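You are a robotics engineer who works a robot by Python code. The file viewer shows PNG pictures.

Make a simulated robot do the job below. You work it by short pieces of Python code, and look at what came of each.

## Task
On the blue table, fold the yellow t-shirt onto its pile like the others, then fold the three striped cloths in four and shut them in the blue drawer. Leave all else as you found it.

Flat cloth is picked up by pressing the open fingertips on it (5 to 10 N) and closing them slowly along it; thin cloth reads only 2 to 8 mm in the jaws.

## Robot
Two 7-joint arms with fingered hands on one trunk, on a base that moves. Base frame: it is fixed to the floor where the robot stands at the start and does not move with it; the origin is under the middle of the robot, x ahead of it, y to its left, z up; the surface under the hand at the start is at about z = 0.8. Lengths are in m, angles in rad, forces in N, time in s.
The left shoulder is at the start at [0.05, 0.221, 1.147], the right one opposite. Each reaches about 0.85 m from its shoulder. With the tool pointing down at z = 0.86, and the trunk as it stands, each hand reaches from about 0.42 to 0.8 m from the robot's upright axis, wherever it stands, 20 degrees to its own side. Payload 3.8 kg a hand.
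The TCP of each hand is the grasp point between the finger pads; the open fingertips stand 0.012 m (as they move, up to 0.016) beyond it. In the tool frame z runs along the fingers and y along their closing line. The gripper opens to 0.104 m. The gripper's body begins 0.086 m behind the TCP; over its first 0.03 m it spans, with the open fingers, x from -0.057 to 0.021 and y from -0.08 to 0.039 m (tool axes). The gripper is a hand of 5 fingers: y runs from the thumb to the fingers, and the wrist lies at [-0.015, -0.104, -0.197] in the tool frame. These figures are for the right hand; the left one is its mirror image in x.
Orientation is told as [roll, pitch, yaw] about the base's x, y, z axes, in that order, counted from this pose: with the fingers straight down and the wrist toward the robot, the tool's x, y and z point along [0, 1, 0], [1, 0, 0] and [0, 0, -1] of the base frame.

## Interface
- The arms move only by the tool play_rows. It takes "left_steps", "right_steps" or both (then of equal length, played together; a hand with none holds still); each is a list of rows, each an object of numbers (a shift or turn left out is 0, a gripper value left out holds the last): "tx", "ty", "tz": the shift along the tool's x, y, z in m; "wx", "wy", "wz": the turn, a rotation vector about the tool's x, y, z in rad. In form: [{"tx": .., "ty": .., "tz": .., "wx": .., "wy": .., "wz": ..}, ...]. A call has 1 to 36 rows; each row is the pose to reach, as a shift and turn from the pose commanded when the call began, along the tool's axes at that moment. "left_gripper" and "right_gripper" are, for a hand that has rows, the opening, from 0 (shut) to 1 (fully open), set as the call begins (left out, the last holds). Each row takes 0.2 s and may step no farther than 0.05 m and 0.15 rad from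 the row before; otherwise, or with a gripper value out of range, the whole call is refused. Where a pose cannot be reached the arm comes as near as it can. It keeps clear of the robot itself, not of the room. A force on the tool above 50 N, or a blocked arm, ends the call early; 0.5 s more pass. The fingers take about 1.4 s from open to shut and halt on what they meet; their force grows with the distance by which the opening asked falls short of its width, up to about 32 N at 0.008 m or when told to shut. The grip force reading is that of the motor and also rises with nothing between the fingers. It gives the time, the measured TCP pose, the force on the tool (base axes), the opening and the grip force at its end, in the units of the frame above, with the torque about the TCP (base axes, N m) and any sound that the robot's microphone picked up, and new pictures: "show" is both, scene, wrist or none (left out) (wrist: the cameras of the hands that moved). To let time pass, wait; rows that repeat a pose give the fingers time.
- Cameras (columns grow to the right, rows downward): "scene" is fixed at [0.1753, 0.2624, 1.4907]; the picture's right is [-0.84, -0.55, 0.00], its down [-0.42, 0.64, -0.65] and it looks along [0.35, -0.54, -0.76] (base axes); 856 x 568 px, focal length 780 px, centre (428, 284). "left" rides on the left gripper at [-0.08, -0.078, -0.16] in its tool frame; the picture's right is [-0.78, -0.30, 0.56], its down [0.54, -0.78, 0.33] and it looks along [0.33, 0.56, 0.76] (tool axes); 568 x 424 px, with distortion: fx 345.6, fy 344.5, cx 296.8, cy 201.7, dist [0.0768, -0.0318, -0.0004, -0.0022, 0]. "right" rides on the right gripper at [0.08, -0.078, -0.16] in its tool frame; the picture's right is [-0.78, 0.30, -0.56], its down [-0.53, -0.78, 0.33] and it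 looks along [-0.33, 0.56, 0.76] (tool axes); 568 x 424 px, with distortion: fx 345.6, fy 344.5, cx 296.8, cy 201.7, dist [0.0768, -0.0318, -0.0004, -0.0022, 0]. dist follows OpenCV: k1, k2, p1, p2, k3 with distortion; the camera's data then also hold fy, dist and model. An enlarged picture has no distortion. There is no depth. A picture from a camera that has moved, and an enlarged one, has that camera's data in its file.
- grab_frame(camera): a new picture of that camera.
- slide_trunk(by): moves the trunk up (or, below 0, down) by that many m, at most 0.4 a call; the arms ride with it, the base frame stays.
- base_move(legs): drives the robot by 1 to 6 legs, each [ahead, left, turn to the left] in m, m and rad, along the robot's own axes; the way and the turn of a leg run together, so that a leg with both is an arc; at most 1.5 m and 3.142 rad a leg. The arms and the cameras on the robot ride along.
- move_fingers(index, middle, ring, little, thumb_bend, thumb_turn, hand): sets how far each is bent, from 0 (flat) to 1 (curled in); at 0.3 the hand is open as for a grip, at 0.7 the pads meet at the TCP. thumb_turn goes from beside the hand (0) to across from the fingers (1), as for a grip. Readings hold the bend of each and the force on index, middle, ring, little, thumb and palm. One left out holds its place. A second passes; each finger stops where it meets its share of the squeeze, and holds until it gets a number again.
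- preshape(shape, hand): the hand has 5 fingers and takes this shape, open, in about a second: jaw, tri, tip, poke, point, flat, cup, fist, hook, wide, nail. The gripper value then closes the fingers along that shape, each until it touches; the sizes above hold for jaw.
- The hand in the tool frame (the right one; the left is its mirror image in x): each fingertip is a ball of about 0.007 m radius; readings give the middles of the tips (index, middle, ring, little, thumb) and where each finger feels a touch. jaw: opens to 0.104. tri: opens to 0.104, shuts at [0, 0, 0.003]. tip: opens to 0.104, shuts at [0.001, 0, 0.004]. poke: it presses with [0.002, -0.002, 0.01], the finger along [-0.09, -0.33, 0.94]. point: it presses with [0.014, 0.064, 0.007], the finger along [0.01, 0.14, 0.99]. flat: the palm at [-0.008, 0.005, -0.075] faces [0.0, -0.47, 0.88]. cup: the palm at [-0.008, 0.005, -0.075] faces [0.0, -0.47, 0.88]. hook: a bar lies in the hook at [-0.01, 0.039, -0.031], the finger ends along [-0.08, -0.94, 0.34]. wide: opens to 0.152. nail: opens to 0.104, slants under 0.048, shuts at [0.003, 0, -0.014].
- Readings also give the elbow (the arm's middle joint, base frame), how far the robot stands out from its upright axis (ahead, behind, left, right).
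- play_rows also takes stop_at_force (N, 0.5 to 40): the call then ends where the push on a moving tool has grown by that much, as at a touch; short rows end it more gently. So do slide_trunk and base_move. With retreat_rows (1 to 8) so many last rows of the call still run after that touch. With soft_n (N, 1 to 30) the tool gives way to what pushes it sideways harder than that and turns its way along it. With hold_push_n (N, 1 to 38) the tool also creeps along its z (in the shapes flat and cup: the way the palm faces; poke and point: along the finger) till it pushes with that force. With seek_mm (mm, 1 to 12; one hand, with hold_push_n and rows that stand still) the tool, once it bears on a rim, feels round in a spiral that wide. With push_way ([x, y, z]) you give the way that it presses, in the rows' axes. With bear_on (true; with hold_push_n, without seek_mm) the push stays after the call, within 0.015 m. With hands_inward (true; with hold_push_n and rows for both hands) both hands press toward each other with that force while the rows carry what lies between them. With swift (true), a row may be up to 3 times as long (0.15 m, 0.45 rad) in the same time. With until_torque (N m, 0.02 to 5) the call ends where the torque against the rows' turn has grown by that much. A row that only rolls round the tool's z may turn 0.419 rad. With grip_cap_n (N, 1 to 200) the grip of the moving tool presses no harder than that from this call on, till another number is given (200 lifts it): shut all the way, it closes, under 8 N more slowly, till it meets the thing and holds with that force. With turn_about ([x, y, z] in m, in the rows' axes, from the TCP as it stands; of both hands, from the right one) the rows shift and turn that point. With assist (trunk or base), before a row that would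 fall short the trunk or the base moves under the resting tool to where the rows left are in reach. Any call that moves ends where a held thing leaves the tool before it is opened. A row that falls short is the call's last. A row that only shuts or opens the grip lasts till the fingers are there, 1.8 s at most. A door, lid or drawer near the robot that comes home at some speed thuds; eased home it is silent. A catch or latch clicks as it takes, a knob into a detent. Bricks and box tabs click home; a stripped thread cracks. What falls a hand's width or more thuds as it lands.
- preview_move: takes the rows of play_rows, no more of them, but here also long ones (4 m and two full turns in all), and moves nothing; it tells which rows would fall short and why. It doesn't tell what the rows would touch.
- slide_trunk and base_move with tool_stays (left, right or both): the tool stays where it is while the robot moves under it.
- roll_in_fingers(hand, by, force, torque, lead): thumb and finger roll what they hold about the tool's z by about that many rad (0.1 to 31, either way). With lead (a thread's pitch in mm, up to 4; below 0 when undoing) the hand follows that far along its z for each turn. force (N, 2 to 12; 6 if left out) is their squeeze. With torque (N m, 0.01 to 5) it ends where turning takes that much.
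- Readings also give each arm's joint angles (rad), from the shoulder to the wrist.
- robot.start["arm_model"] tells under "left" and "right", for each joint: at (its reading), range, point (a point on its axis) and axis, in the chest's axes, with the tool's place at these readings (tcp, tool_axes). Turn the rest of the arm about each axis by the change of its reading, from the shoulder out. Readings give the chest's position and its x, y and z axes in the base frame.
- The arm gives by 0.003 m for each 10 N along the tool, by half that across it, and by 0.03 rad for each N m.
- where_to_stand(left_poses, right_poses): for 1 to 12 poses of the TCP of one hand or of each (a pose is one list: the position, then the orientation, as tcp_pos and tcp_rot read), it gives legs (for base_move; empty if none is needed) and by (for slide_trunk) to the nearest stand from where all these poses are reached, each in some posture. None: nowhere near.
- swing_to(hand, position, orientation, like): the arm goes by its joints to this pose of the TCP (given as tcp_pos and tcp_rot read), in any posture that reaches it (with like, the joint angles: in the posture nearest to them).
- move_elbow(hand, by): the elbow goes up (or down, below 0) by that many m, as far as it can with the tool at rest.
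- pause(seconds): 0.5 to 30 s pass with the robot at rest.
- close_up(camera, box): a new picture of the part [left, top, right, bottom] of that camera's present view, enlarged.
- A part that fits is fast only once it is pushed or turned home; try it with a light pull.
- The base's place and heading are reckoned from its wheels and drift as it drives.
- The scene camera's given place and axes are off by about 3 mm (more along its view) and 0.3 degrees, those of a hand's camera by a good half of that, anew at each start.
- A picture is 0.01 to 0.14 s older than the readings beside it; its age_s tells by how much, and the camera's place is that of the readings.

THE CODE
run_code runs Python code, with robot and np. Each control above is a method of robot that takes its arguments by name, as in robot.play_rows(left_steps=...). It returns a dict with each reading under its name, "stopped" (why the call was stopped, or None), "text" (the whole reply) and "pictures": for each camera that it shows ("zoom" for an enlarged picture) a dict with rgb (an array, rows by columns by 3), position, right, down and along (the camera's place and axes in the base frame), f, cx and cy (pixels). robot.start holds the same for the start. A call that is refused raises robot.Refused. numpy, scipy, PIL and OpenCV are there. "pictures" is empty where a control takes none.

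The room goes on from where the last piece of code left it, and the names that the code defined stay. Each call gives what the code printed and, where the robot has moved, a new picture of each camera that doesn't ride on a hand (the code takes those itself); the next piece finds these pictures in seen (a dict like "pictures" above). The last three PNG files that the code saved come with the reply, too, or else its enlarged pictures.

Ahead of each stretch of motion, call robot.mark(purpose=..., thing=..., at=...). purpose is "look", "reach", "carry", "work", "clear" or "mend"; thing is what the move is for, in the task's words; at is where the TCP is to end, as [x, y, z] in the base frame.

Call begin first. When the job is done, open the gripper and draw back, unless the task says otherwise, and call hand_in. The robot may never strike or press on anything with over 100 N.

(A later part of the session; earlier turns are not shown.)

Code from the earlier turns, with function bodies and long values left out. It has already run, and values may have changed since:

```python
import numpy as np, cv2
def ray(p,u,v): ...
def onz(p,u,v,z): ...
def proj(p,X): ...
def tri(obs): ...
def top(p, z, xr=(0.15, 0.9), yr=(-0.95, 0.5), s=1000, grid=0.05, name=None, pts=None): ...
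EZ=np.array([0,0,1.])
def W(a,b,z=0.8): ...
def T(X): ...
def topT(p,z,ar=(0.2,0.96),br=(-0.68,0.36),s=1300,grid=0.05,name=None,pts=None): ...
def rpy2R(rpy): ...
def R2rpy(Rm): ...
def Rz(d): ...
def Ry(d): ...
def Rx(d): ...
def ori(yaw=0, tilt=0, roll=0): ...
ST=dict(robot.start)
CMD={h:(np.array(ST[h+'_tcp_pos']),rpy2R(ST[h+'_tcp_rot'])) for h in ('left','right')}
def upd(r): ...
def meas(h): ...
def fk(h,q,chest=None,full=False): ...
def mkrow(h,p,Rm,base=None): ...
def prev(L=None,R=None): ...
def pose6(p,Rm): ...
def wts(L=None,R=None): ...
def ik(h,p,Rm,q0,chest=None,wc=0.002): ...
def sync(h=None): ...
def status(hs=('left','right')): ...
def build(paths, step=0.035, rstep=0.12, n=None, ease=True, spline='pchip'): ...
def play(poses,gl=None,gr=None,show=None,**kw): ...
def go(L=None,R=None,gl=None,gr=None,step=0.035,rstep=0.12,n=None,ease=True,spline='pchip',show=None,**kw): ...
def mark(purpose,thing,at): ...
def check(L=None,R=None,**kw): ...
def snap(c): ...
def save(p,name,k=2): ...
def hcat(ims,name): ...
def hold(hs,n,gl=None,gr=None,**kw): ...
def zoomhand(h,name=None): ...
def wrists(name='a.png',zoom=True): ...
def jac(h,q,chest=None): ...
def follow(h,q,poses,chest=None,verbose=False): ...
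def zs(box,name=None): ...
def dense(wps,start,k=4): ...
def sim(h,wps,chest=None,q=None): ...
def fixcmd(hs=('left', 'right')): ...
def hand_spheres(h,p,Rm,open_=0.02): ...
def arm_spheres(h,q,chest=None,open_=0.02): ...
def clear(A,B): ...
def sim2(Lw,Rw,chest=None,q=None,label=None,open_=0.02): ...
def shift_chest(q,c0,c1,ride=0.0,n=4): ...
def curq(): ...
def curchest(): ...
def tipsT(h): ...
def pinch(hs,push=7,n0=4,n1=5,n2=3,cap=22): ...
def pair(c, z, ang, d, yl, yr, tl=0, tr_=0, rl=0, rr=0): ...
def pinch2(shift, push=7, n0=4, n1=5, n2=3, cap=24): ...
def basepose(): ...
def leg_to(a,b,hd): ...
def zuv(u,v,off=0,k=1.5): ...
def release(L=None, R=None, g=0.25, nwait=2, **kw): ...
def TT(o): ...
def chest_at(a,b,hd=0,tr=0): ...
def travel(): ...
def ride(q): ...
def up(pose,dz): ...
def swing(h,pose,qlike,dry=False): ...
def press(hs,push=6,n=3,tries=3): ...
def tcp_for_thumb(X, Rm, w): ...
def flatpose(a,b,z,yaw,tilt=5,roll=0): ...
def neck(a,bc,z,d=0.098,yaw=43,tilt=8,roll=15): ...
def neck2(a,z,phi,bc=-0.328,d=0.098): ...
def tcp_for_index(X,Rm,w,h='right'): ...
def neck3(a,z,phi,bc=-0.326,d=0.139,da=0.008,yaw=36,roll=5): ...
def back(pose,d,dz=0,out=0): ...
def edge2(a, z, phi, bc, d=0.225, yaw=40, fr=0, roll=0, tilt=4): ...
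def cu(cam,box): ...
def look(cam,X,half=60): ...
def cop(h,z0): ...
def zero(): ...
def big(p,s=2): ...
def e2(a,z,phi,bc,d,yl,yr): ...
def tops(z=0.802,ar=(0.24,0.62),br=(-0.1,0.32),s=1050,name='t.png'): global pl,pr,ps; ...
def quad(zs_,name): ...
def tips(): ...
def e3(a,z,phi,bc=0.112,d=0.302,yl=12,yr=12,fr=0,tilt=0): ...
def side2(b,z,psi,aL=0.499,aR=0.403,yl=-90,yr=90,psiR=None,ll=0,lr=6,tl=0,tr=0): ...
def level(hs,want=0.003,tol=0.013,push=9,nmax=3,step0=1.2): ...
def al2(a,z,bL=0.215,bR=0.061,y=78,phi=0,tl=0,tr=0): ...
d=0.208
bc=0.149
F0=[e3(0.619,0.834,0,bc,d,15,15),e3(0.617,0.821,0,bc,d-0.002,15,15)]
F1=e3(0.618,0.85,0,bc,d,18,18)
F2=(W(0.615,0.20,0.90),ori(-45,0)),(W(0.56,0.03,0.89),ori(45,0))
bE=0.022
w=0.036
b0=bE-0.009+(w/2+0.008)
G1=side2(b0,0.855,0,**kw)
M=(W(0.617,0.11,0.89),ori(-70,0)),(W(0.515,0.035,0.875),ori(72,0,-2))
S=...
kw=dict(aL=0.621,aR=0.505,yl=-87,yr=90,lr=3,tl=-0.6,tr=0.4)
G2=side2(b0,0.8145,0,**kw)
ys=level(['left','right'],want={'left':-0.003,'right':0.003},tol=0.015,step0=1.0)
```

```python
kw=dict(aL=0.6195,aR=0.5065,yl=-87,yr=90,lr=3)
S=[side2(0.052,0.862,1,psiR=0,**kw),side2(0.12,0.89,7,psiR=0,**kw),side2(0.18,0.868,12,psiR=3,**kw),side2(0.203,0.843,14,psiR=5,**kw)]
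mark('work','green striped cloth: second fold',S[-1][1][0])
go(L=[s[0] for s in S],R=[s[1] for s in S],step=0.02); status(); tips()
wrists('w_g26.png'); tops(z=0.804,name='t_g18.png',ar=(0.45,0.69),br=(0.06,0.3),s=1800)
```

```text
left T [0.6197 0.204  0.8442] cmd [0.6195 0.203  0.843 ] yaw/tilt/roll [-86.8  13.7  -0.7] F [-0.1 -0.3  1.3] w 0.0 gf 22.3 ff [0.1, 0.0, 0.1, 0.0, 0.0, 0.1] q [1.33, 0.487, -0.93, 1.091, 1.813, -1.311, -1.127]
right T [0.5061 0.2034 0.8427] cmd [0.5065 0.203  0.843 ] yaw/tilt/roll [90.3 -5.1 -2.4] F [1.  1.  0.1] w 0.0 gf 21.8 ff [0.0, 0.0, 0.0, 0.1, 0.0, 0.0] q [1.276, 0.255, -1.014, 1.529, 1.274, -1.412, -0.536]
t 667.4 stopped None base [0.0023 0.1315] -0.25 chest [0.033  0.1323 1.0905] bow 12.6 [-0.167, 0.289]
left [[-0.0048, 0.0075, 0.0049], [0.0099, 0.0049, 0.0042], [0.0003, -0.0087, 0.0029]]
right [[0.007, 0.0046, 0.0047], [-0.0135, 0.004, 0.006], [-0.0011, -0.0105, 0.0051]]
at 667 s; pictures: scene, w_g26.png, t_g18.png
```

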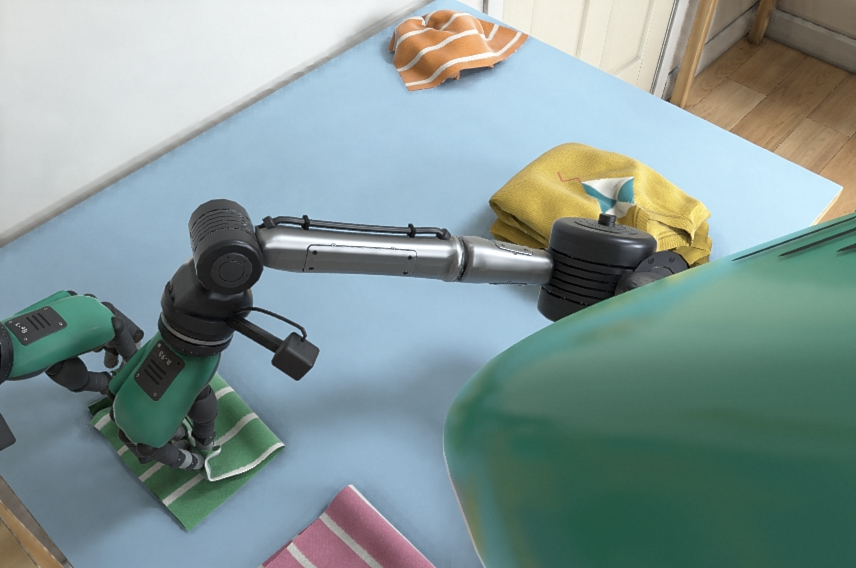

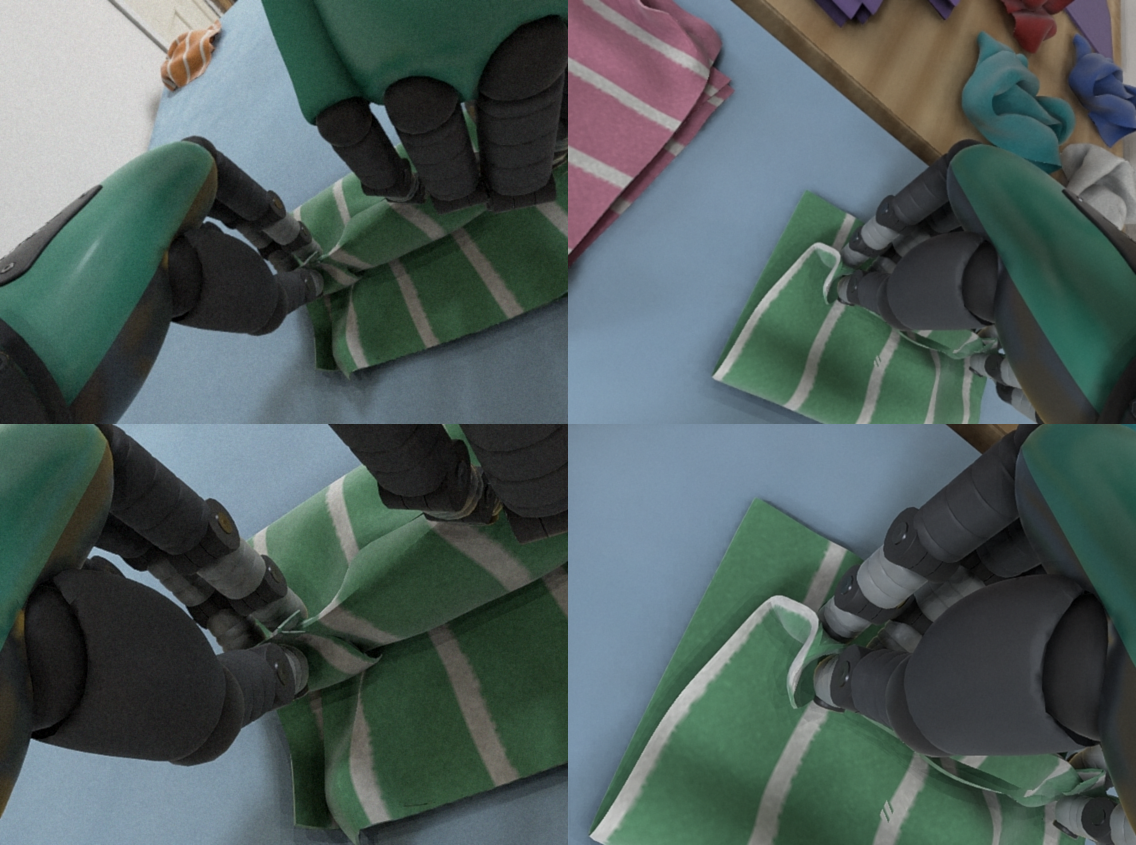

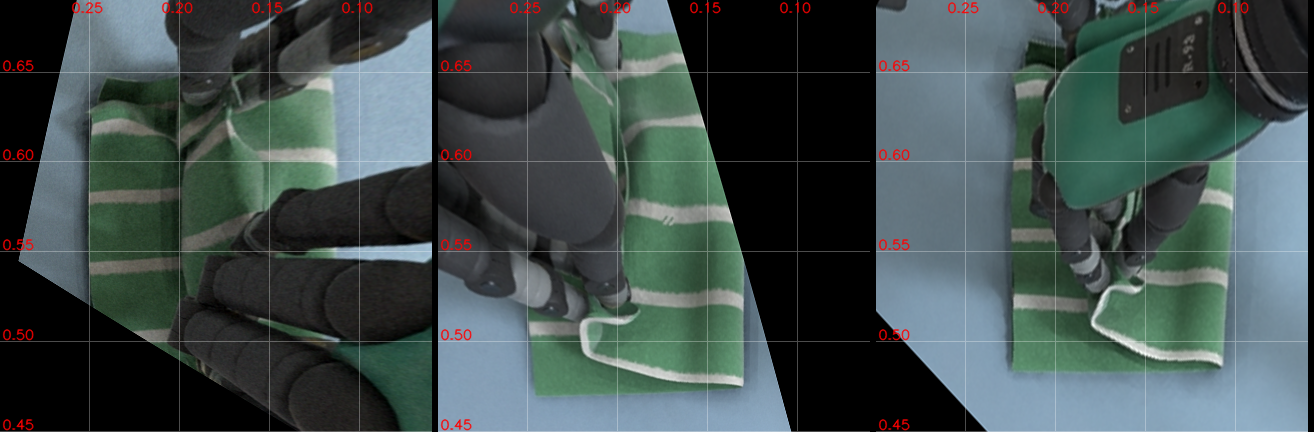

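```python
kw2=dict(aL=0.612,aR=0.499,yl=-87,yr=90,lr=3)
F0=side2(0.218,0.826,18,psiR=10,**kw2); F1=side2(0.252,0.829,16,psiR=8,**kw2); F1b=side2(0.265,0.86,12,psiR=4,**kw2)
F2=(W(0.61,0.27,0.95),ori(-62,5)),(W(0.50,0.15,0.95),ori(60,0,-3))
sim2([F0[0],F1[0],F1b[0],F2[0]],[F0[1],F1[1],F1b[1],F2[1]],curchest(),curq(),'',open_=0.034)
go(L=[F0[0]],R=[F0[1]],step=0.012)
mark('clear','green striped cloth',F2[1][0])
release(L=[F0[0],F1[0],F1b[0],F2[0]],R=[F0[1],F1[1],F1b[1],F2[1]],g=0.33,nwait=3,step=0.022); status()
wrists('w_g27.png',zoom=False); tops(z=0.806,name='t_g19.png',ar=(0.44,0.69),br=(0.06,0.31),s=1750)
```

```text
l: err 0.000@3 marg 0.61 j6@2 elb [0.31 0.48 0.96] | r: err 0.000@3 marg 0.50 j2@2 elb [ 0.33 -0.12  0.96] |  clear (0.037, 5, 4) @ 0
left T [0.6108 0.2706 0.9507] cmd [0.61 0.27 0.95] yaw/tilt/roll [-62.1   4.8   0.1] F [ 0.2 -0.1  1.2] w 0.0353 gf 0.1 ff [0.0, 0.1, 0.0, 0.0, 0.0, 0.0] q [1.47, 0.756, -0.937, 1.482, 1.611, -1.29, -0.466]
right T [0.5004 0.1505 0.9501] cmd [0.5  0.15 0.95] yaw/tilt/roll [60.  -0.2 -2.7] F [-0.1  0.4  0.3] w 0.035 gf 0.1 ff [0.0, 0.1, 0.0, 0.0, 0.0, 0.0] q [1.33, 0.433, -0.86, 1.876, 1.141, -1.513, 0.098]
t 672.9 stopped None base [0.0023 0.1315] -0.25 chest [0.0329 0.1323 1.0903] bow 12.6 [-0.167, 0.289]
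at 673 s; pictures: scene, w_g27.png, t_g19.png
```

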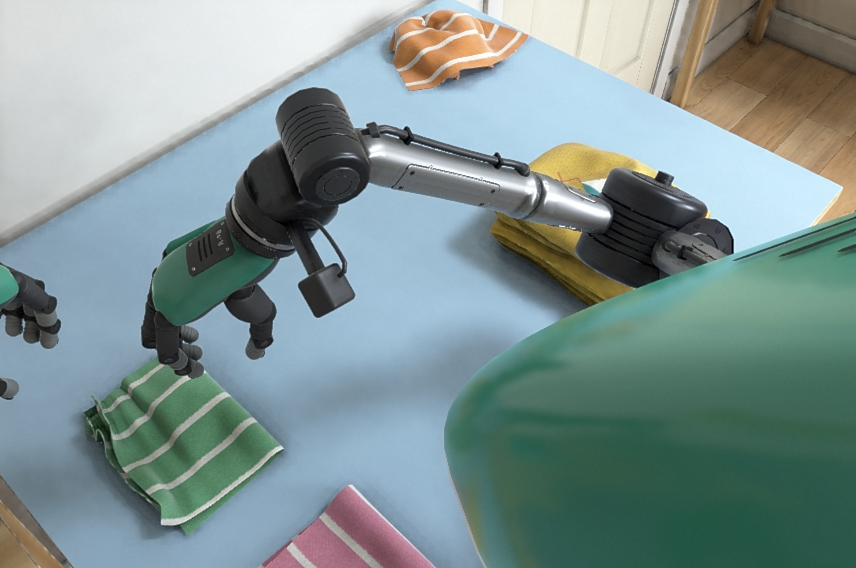

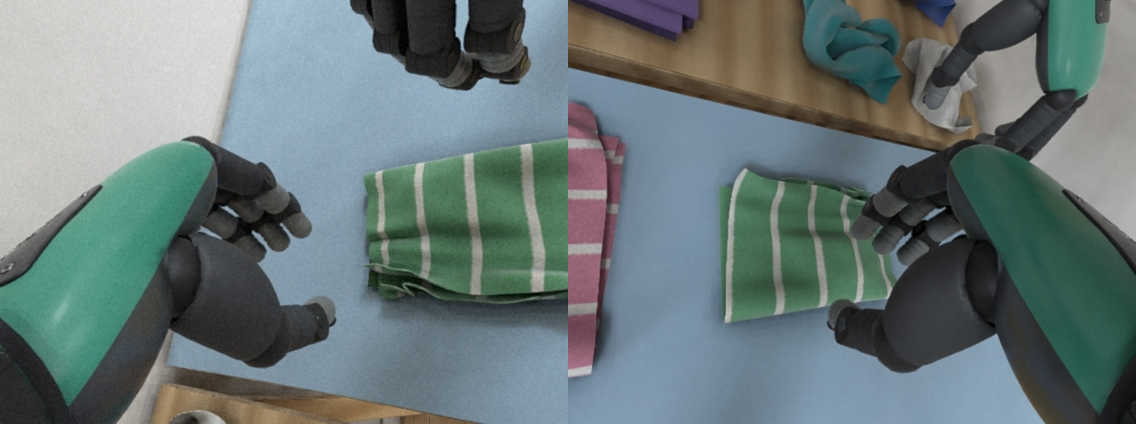

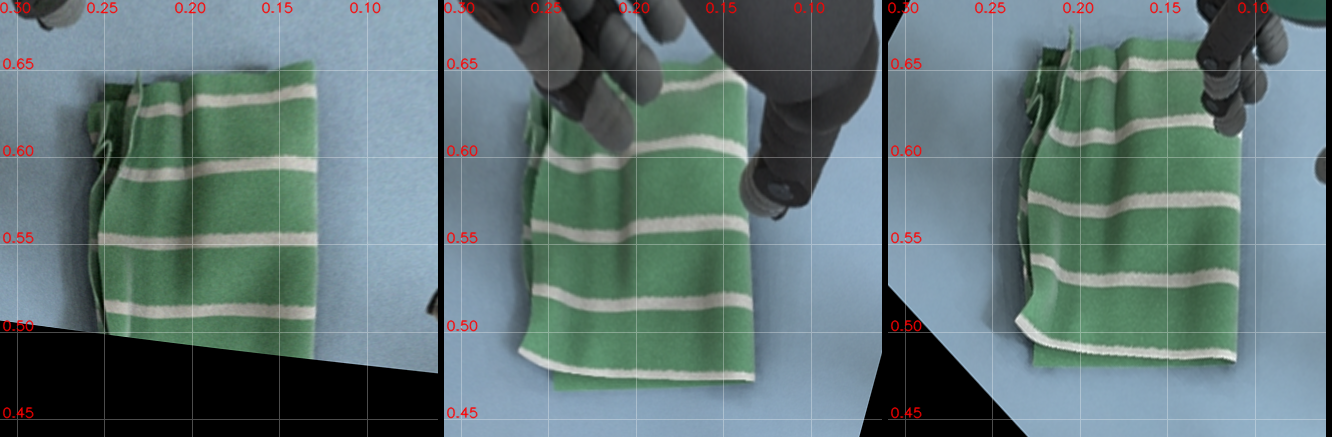

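```python
def thumbpose(a,b,z,yaw,tilt,w=0.036):
    Rm=ori(yaw,tilt); return (tcp_for_thumb((a,b,z),Rm,w),Rm)
for ba,bb,tr in [(-0.005,-0.46,-0.059),(-0.005,-0.46,-0.09)]:
    ch=chest_at(ba,bb,0,tr)
    for pt in (22,28):
        S=[(thumbpose(0.76,-0.385,0.93,-15,pt),thumbpose(0.74,-0.595,0.93,15,pt)),(thumbpose(0.80,-0.395,0.807,-15,pt),thumbpose(0.77,-0.595,0.807,15,pt)),(thumbpose(0.665,-0.36,0.807,-18,3),thumbpose(0.64,-0.56,0.807,15,3))]
        sim2([s[0] for s in S],[s[1] for s in S],ch,curq(),str((ba,bb,tr,pt)),open_=0.036)
```

```text
(-0.005, -0.46, -0.059, 22) l: err 0.000@1 marg 0.21 j4@1 elb [ 0.33 -0.15  0.99] | r: err 0.000@2 marg 0.56 j6@0 elb [ 0.3  -0.78  0.93] |  clear (0.028, 11, 11) @ 2
(-0.005, -0.46, -0.059, 28) l: err 0.000@1 marg 0.40 j4@1 elb [ 0.33 -0.17  0.98] | r: err 0.000@2 marg 0.57 j6@0 elb [ 0.3  -0.78  0.92] |  clear (0.028, 11, 11) @ 2
(-0.005, -0.46, -0.09, 22) l: err 0.000@1 marg 0.47 j4@1 elb [ 0.34 -0.14  0.96] | r: err 0.000@2 marg 0.55 j6@0 elb [ 0.31 -0.79  0.9 ] |  clear (0.028, 11, 11) @ 2
(-0.005, -0.46, -0.09, 28) l: err 0.000@1 marg 0.60 j4@1 elb [ 0.34 -0.16  0.95] | r: err 0.000@2 marg 0.56 j6@0 elb [ 0.31 -0.79  0.9 ] |  clear (0.028, 11, 11) @ 2
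at 673 s; pictures: none, as the robot has not moved
```

```python
tb=(-0.005,-0.46); b0_=basepose(); dv=W(b0_[0]-tb[0],b0_[1]-tb[1],0)
HL=thumbpose(0.72,-0.375,0.975,-20,22); HR=thumbpose(0.69,-0.595,0.975,20,22)
Lw=[(HL[0]+dv,HL[1])]; Rw=[(HR[0]+dv,HR[1])]
sim2(Lw,Rw,curchest(),curq(),'',open_=0.036)
mark('reach','orange striped cloth: two corners',W(0.79,-0.595,0.82))
go(L=Lw,R=Rw,step=0.04); status()
el={h:T(np.array(ST[h+'_elbow'])) for h in ('left','right')}; print(el)
if min(e[2] for e in el.values())>0.965:
    upd(robot.base_move(legs=[leg_to(tb[0],tb[1],0)])); sync(); status()
    wrists('w_o1.png',zoom=False); tops(name='t_o1.png',ar=(0.70,0.96),br=(-0.66,-0.34),s=1400)
```

```text
l: err 0.000@0 marg 0.80 j6@0 elb [0.3  0.53 1.03] | r: err 0.000@0 marg 0.56 j6@0 elb [ 0.31 -0.22  0.98] |  clear (0.079, 3, 4) @ 0
left T [0.7491 0.2084 0.9886] cmd [0.7489 0.2086 0.9875] yaw/tilt/roll [-20.1  21.9   0.3] F [ 0.8 -0.6  0.6] w 0.0353 gf 0.0 ff [0.0, 0.0, 0.0, 0.1, 0.0, 0.0] q [1.562, 0.489, -1.056, 1.309, 0.857, -0.944, 0.438]
right T [0.7199 0.0056 0.9869] cmd [0.7189 0.0044 0.9875] yaw/tilt/roll [20.1 21.6 -0.1] F [-0.8 -0.5  1. ] w 0.035 gf 0.1 ff [0.1, 0.1, 0.1, 0.0, 0.0, 0.1] q [1.319, 0.522, -0.709, 1.482, 0.773, -1.096, 0.272]
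t 675.2 stopped None base [0.0023 0.1315] -0.13 chest [0.0327 0.1322 1.0908] bow 12.5 [-0.167, 0.289]
{'left': array([0.3393, 0.4659, 1.036 ]), 'right': array([ 0.3137, -0.219 ,  0.983 ])}
left T [ 0.74   -0.3652  0.9883] cmd [ 0.74   -0.3652  0.9883] yaw/tilt/roll [-19.4  21.9   0.1] F [ 0.8 -0.6  1. ] w 0.0353 gf 0.0 ff [0.0, 0.1, 0.0, 0.0, 0.0, 0.1] q [1.562, 0.489, -1.054, 1.306, 0.86, -0.942, 0.435]
right T [ 0.7122 -0.5691  0.9866] cmd [ 0.7122 -0.5691  0.9866] yaw/tilt/roll [20.7 21.6 -0.2] F [-0.5 -0.9  1. ] w 0.035 gf 0.1 ff [0.1, 0.1, 0.0, 0.1, 0.1, 0.0] q [1.319, 0.52, -0.709, 1.482, 0.771, -1.096, 0.272]
t 678.7 stopped None base [-0.0083 -0.4486] 0.38 chest [ 0.0238 -0.4486  1.091 ] bow 12.5 [-0.167, 0.289]
at 679 s; pictures: scene, w_o1.png, t_o1.png
```

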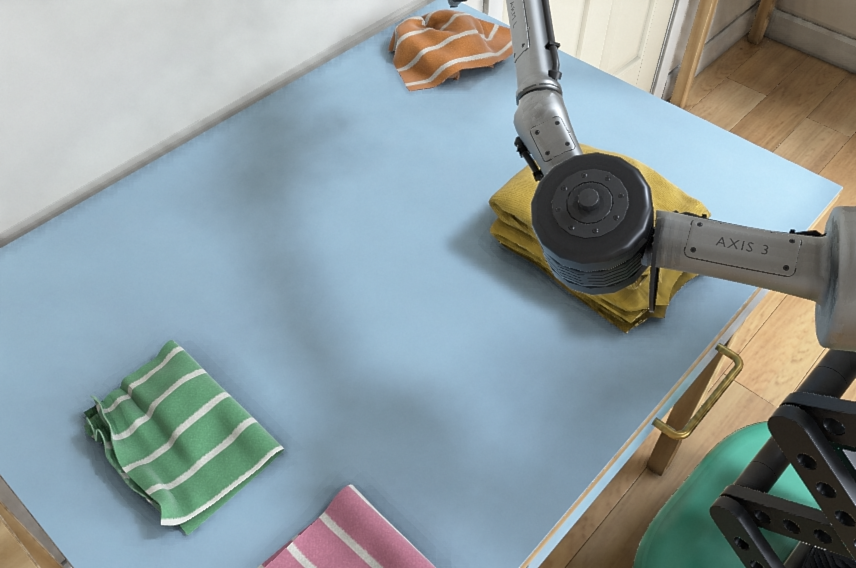

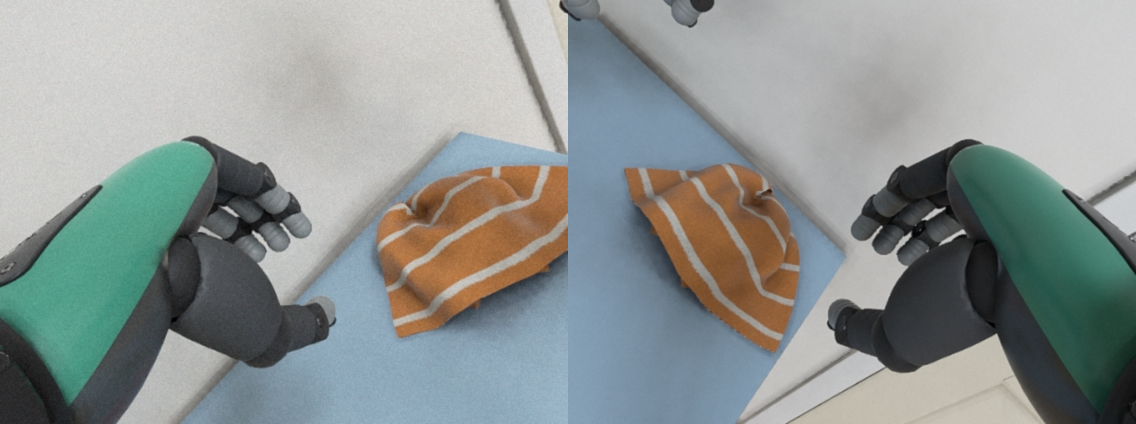

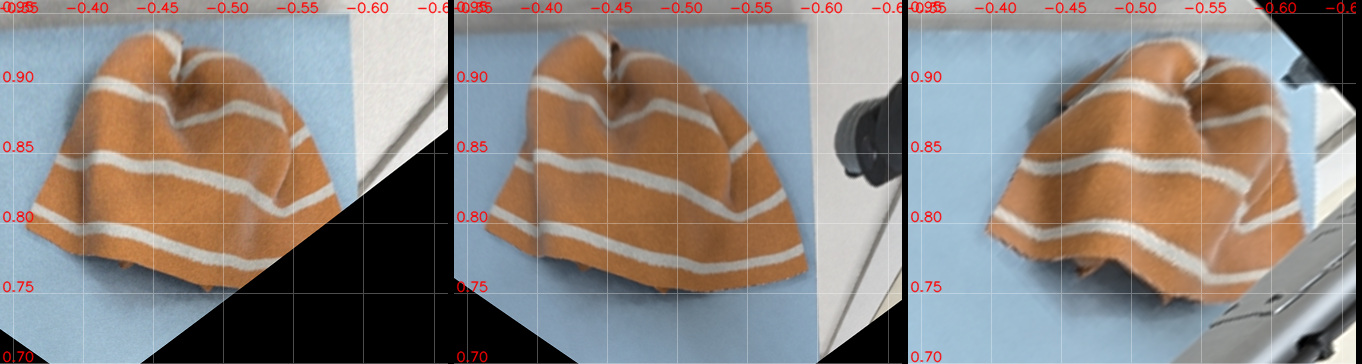

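```python
pt=27
A0=(thumbpose(0.799,-0.383,0.84,-20,pt),thumbpose(0.774,-0.572,0.84,16,pt))
A1=(thumbpose(0.800,-0.383,0.8105,-20,pt),thumbpose(0.775,-0.572,0.809,16,pt))
A2=(thumbpose(0.668,-0.365,0.8075,-20,10),thumbpose(0.645,-0.554,0.806,16,10))
sim2([A0[0],A1[0],A2[0]],[A0[1],A1[1],A2[1]],curchest(),curq(),'',open_=0.036)
go(L=[A0[0],A1[0]],R=[A0[1],A1[1]],step=0.03)
pw=[0.0,float(-np.sin(np.radians(pt))),float(np.cos(np.radians(pt)))]
hold(['left','right'],4,hold_push_n=5,push_way=pw); status()
print(tipsT('left')[4],tipsT('right')[4])
wrists('w_o2.png')
```

```text
l: err 0.000@0 marg 0.26 j4@1 elb [ 0.32 -0.13  0.99] | r: err 0.000@0 marg 0.66 j4@1 elb [ 0.28 -0.78  0.92] |  clear (0.032, 11, 11) @ 2
left T [ 0.8206 -0.3915  0.8227] cmd [ 0.8206 -0.3915  0.8227] yaw/tilt/roll [-20.1  26.8   0.1] F [ 0.3 -0.9  4. ] w 0.035 gf 0.2 ff [0.0, 0.0, 0.0, 0.1, 0.0, 0.0] q [1.431, 0.105, -1.058, 0.541, 0.962, -0.38, 0.031]
right T [ 0.7959 -0.5671  0.8185] cmd [ 0.7959 -0.5671  0.8185] yaw/tilt/roll [16.1 27.1 -0.1] F [-0.8 -1.1  2.7] w 0.0346 gf 0.1 ff [0.0, 0.1, 0.1, 0.1, 0.0, 0.1] q [1.192, 0.295, -0.757, 0.953, 0.583, -0.546, 0.195]
t 682.0 stopped None base [-0.0083 -0.4484] 0.38 chest [ 0.0234 -0.4495  1.0909] bow 12.5 [-0.167, 0.289]
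[ 0.8023 -0.3852  0.809 ] [ 0.776  -0.5731  0.8043]
at 682 s; pictures: scene, w_o2.png
```

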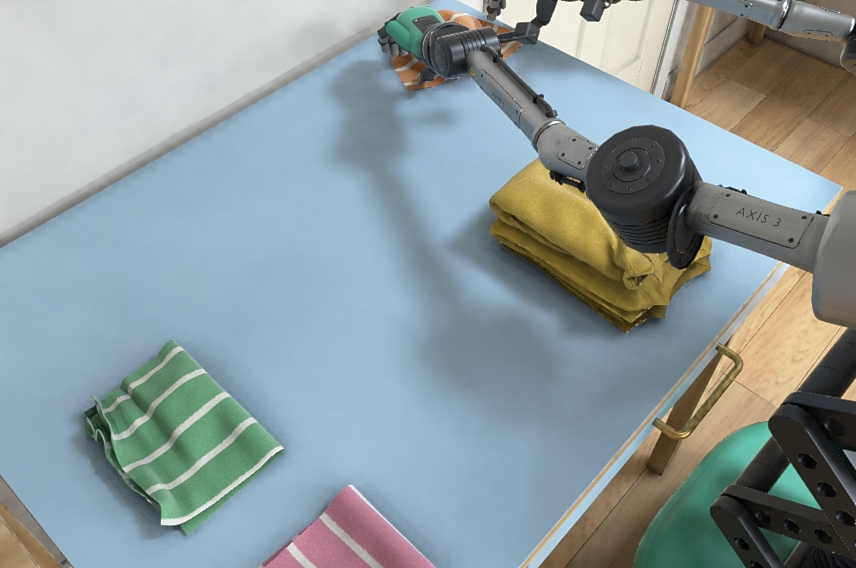

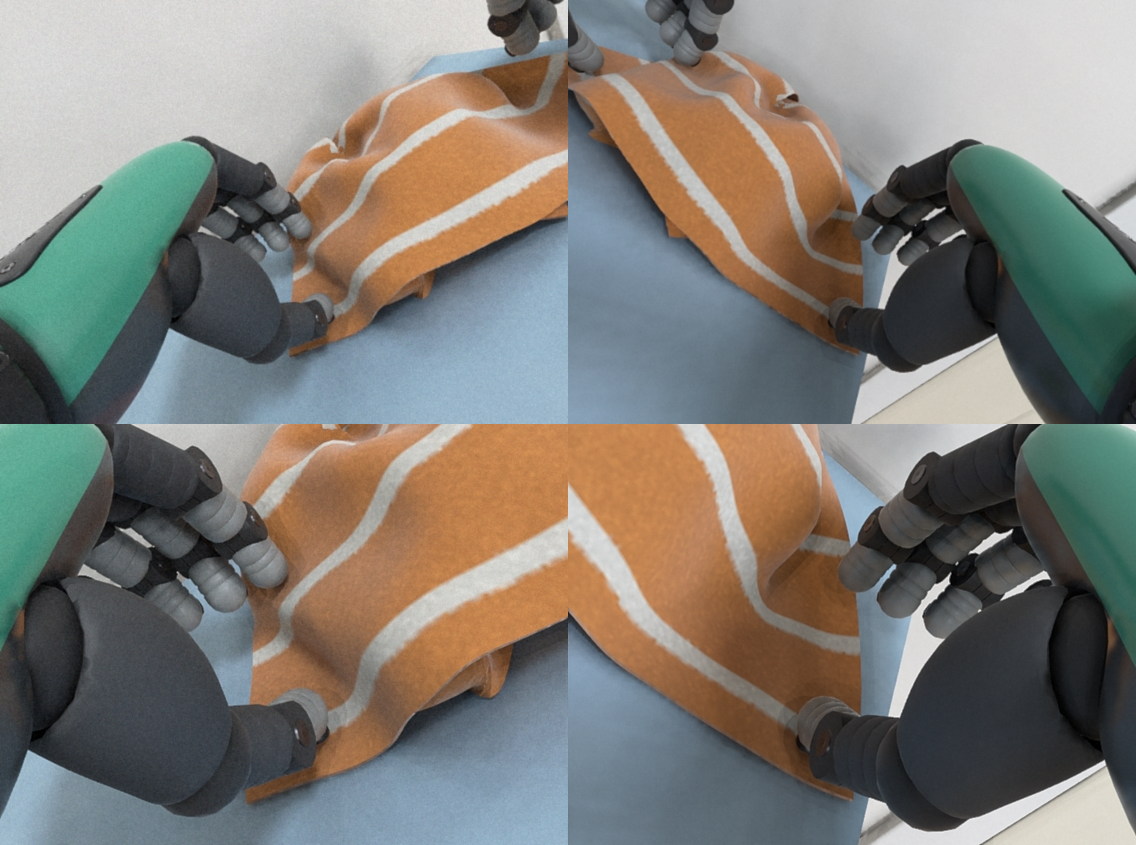

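```python
mark('work','orange striped cloth: draw it into reach',A2[1][0])
Am=(thumbpose(0.735,-0.375,0.8082,-20,20),thumbpose(0.71,-0.564,0.8048,16,20))
go(L=[Am[0],A2[0]],R=[Am[1],A2[1]],step=0.018,hold_push_n=5,push_way=pw); status()
print(tipsT('left')[4],tipsT('right')[4])
wrists('w_o3.png'); tops(name='t_o2.png',ar=(0.60,0.86),br=(-0.62,-0.30),s=1400)
```

```text
left T [ 0.6926 -0.3738  0.8187] cmd [ 0.6926 -0.3738  0.8187] yaw/tilt/roll [-19.8  10.    0. ] F [ 0.7 -0.4  1.4] w 0.0334 gf 0.0 ff [0.0, 0.0, 0.0, 0.0, 0.0, 0.0] q [1.279, 0.473, -1.049, 1.353, 0.737, -0.955, 0.457]
right T [ 0.6699 -0.5464  0.8157] cmd [ 0.6699 -0.5464  0.8157] yaw/tilt/roll [15.9 10.   0.3] F [-1.  -1.2  0. ] w 0.0334 gf 0.0 ff [0.1, 0.0, 0.1, 0.1, 0.0, 0.1] q [1.035, 0.449, -0.744, 1.515, 0.532, -1.112, 0.414]
t 684.4 stopped None base [-0.0083 -0.4484] 0.38 chest [ 0.0241 -0.4495  1.0908] bow 12.6 [-0.167, 0.289]
[ 0.6711 -0.3657  0.8117] [ 0.6468 -0.5532  0.8082]
at 684 s; pictures: scene, w_o3.png, t_o2.png
```

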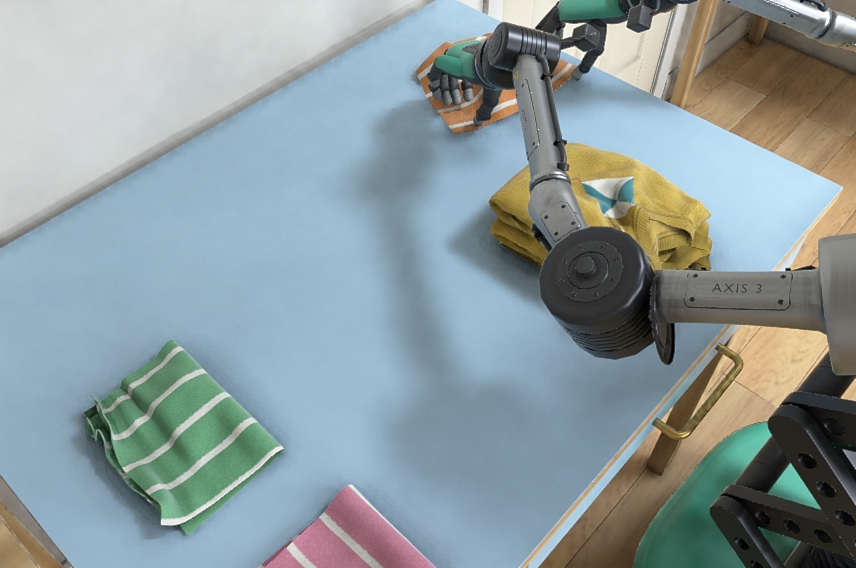

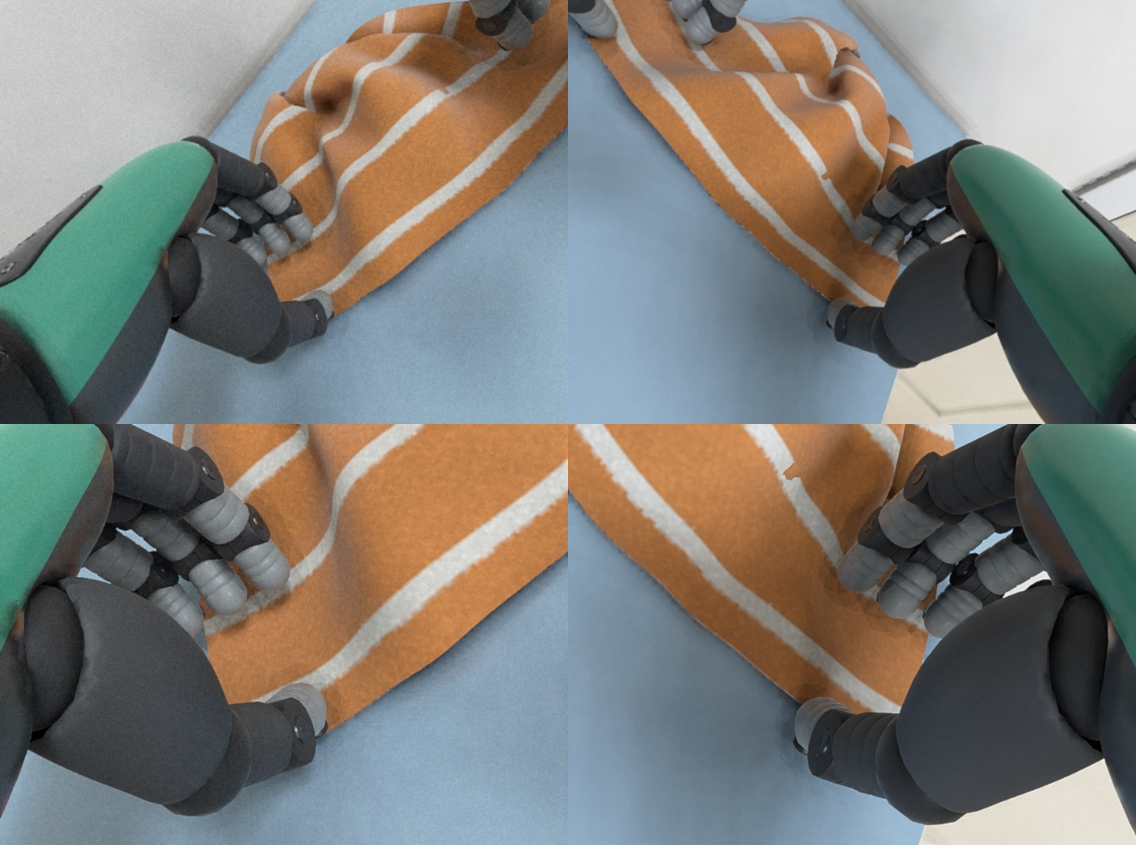

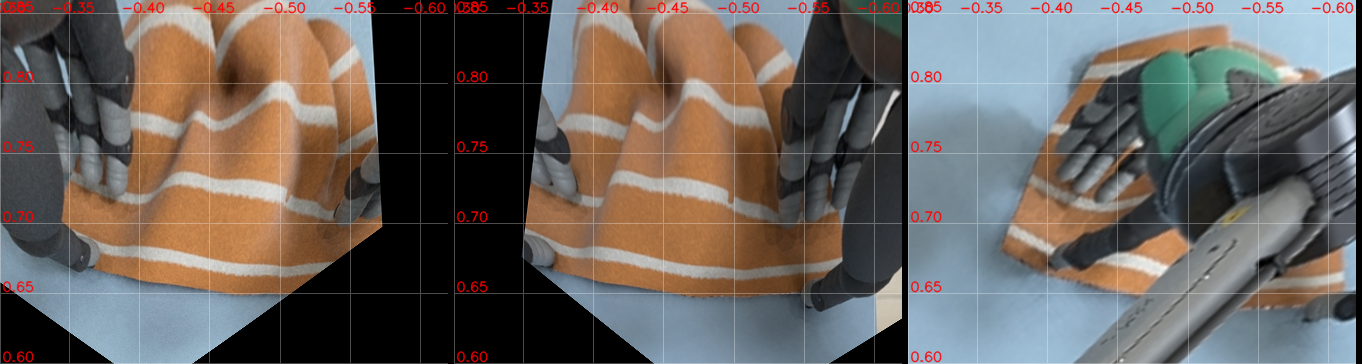

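```python
RL=ori(-26,0.2); RR=ori(12,-0.5)
pL=tcp_for_thumb((0.6675,-0.3465,0.81),RL,0.038); pL[2]=0.8145
pR=tcp_for_thumb((0.6415,-0.558,0.81),RR,0.038); pR[2]=0.8125
mark('reach','orange striped cloth: pinch two corners',pR)
go(L=[(pL+EZ*0.008,ori(-25,2))],R=[(pR+EZ*0.008,ori(13,2))],gl=0.365,gr=0.365,n=4); Z0=zero()
go(L=[(pL,RL)],R=[(pR,RR)],n=2,ease=False)
hold(['left','right'],4,hold_push_n=9); ys=level(['left','right'],want=0.002,tol=0.015,step0=0.9); status()
wrists('w_o4.png')
```

```text
left Fz 6.0 cop x,y -0.0028 0.0005 touch [None, None, None, None, [-0.0039, -0.0298, 0.012]] tips [[-0.0058, 0.0254, 0.0038], [0.0107, 0.026, 0.0036], [-0.0002, -0.0261, 0.0027]]
right Fz 8.8 cop x,y 0.0051 -0.0013 touch [None, None, None, None, [0.0043, -0.0304, 0.0114]] tips [[0.0054, 0.0258, 0.0038], [-0.0115, 0.0255, 0.0042], [0.0003, -0.0274, 0.0036]]
left T [ 0.6909 -0.3595  0.8107] cmd [ 0.6909 -0.3595  0.8107] yaw/tilt/roll [-26.1   0.4   0.1] F [ 1.  -0.1  7.1] w 0.0384 gf 0.1 ff [0.0, 0.0, 0.1, 0.0, 3.7, 0.1] q [1.354, 0.41, -1.045, 1.157, 0.963, -1.054, 0.169]
right T [ 0.6674 -0.5522  0.8081] cmd [ 0.6674 -0.5522  0.8081] yaw/tilt/roll [12.1 -0.2 -0.1] F [-1.4 -1.8  8.9] w 0.0376 gf 0.0 ff [0.0, 0.0, 0.0, 0.0, 4.0, 0.1] q [1.129, 0.37, -0.759, 1.361, 0.576, -1.279, 0.41]
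t 687.9 stopped None base [-0.0082 -0.4484] 0.38 chest [ 0.0222 -0.4494  1.091 ] bow 12.4 [-0.167, 0.289]
at 688 s; pictures: scene, w_o4.png
```

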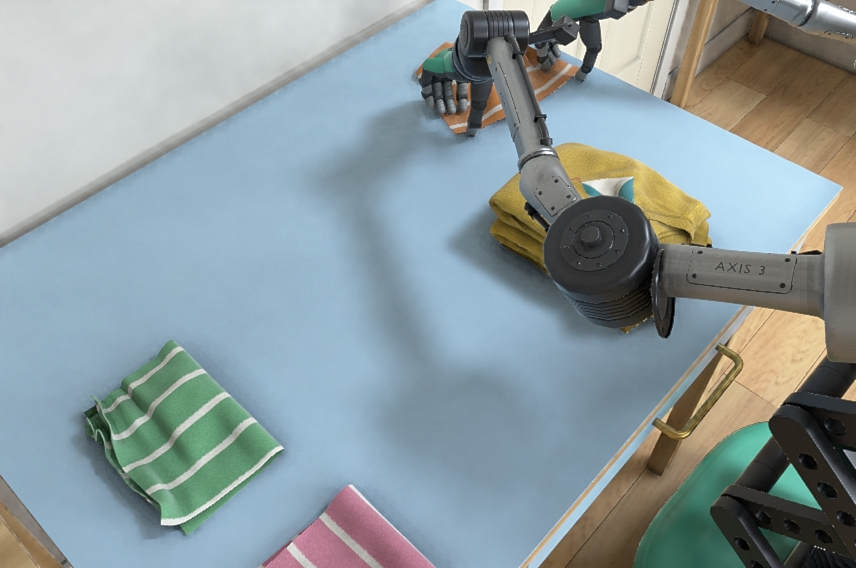

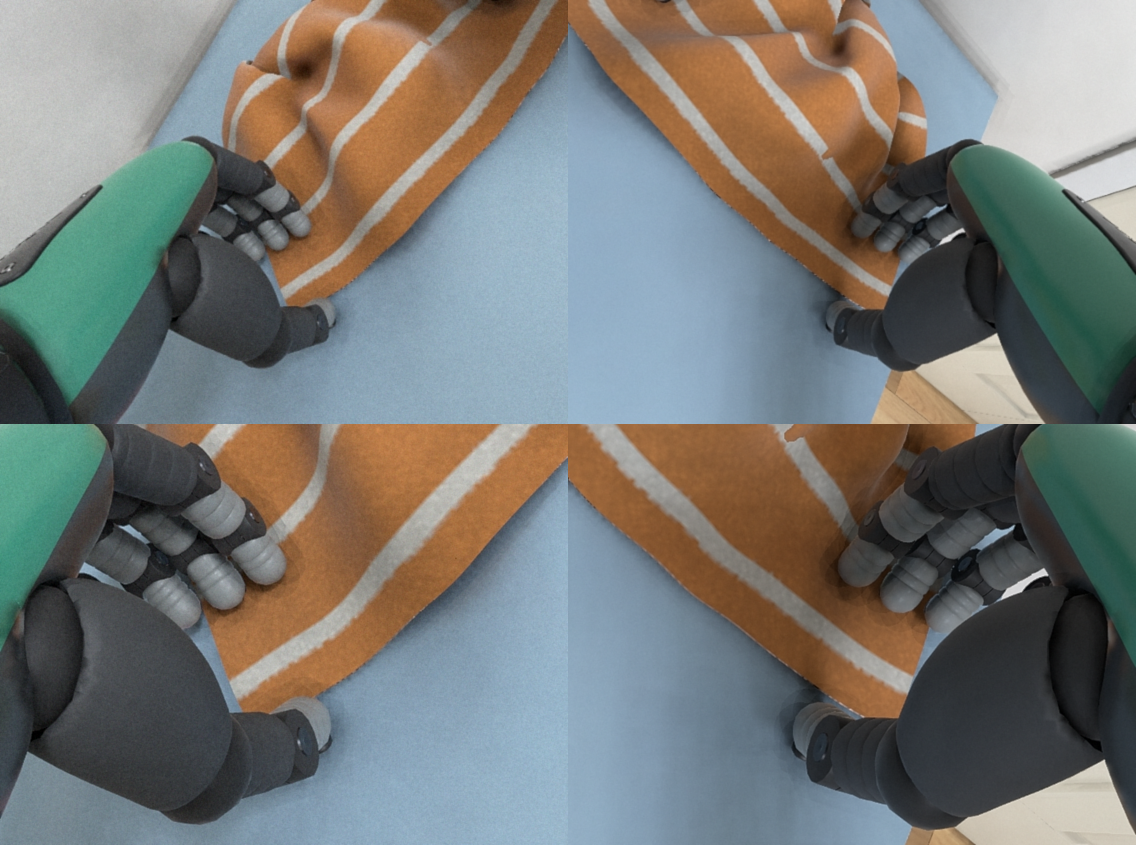

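```python
pinch2({'left':-0.008,'right':-0.008},push=9,n0=0,n1=6,cap=22); tips()
wrists('w_o5.png')
```

```text
widths [0.0023, 0.0027]
left T [ 0.6839 -0.3552  0.8116] cmd [ 0.6839 -0.3552  0.8116] yaw/tilt/roll [-26.1   0.5   0.1] F [ 1.  -0.1  7.8] w 0.0 gf 22.1 ff [0.1, 0.0, 0.1, 0.1, 0.0, 0.1] q [1.34, 0.44, -1.042, 1.21, 0.958, -1.065, 0.187]
right T [ 0.659  -0.5533  0.8086] cmd [ 0.659  -0.5533  0.8086] yaw/tilt/roll [12.1 -0.6 -0.1] F [-3.2 -0.4  7.4] w 0.0 gf 21.9 ff [0.1, 0.1, 0.0, 0.0, 3.0, 0.1] q [1.114, 0.387, -0.756, 1.407, 0.578, -1.3, 0.421]
t 690.6 stopped None base [-0.0082 -0.4484] 0.38 chest [ 0.0224 -0.4492  1.0909] bow 12.4 [-0.167, 0.289]
left [[-0.0075, 0.0025, 0.0038], [0.0106, 0.0015, 0.0039], [-0.0005, -0.0006, 0.0007]]
right [[0.008, 0.002, 0.0041], [-0.0128, 0.0009, 0.0042], [-0.0011, -0.0077, 0.0047]]
at 691 s; pictures: scene, w_o5.png
```

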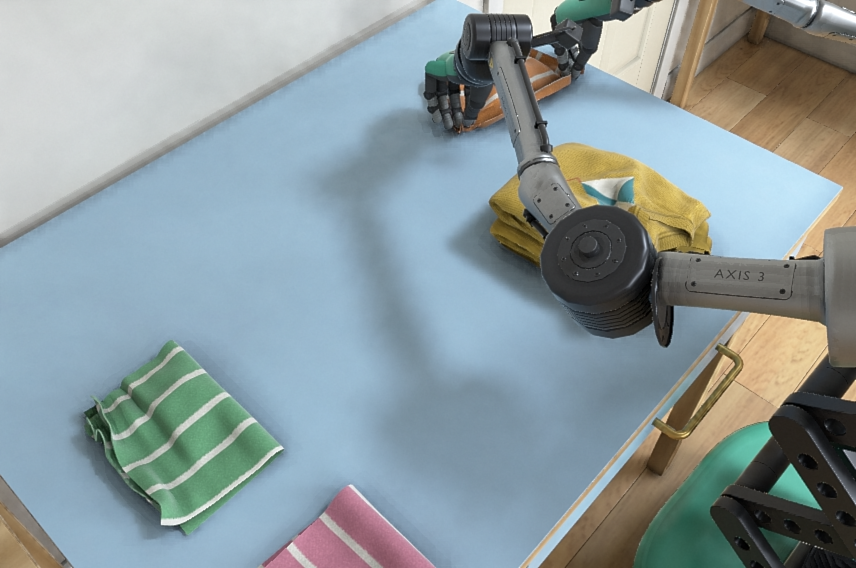

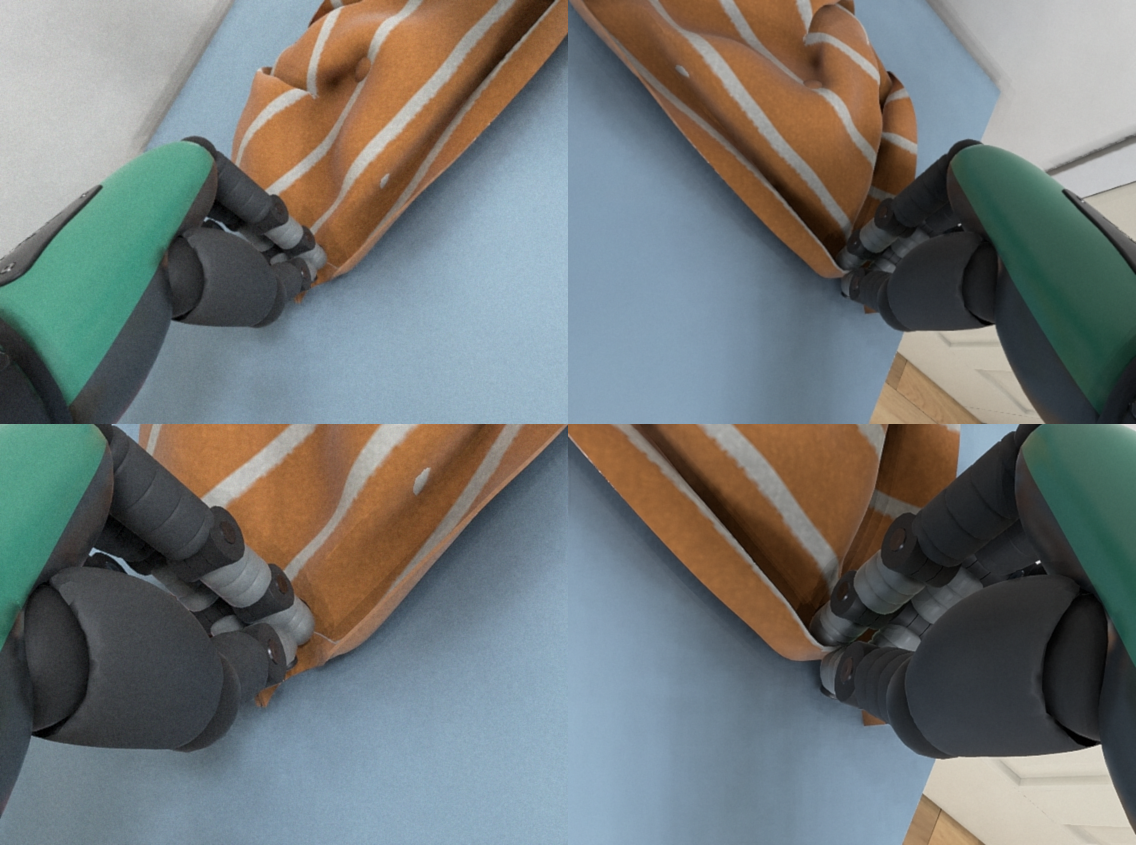

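```python
mark('mend','orange striped cloth: pinch the left corner again',CMD['left'][0])
p,Rm=CMD['left']
go(L=[(p+W(0,0,0.022),Rm)],gl=0.42,n=5)
z1=look('left',(0.685,-0.355,0.805),90); z2=look('right',(0.69,-0.365,0.805),80); z3=look('scene',(0.675,-0.39,0.805),40)
quad([z1,z2,z3],'c_o1.png'); Z0=zero(); tips()
hcat([topT(z1,0.802,(0.64,0.75),(-0.42,-0.31),5000,grid=0.01),topT(z3,0.802,(0.636,0.746),(-0.455,-0.345),5000,grid=0.01)],'t_o3.png')
```

```text
left [[-0.0064, 0.0287, 0.004], [0.0115, 0.0289, 0.0033], [0.0004, -0.0302, 0.0029]]
right [[0.008, 0.002, 0.0041], [-0.0128, 0.0009, 0.0042], [-0.0011, -0.0077, 0.0047]]
at 693 s; pictures: scene, c_o1.png, t_o3.png
```

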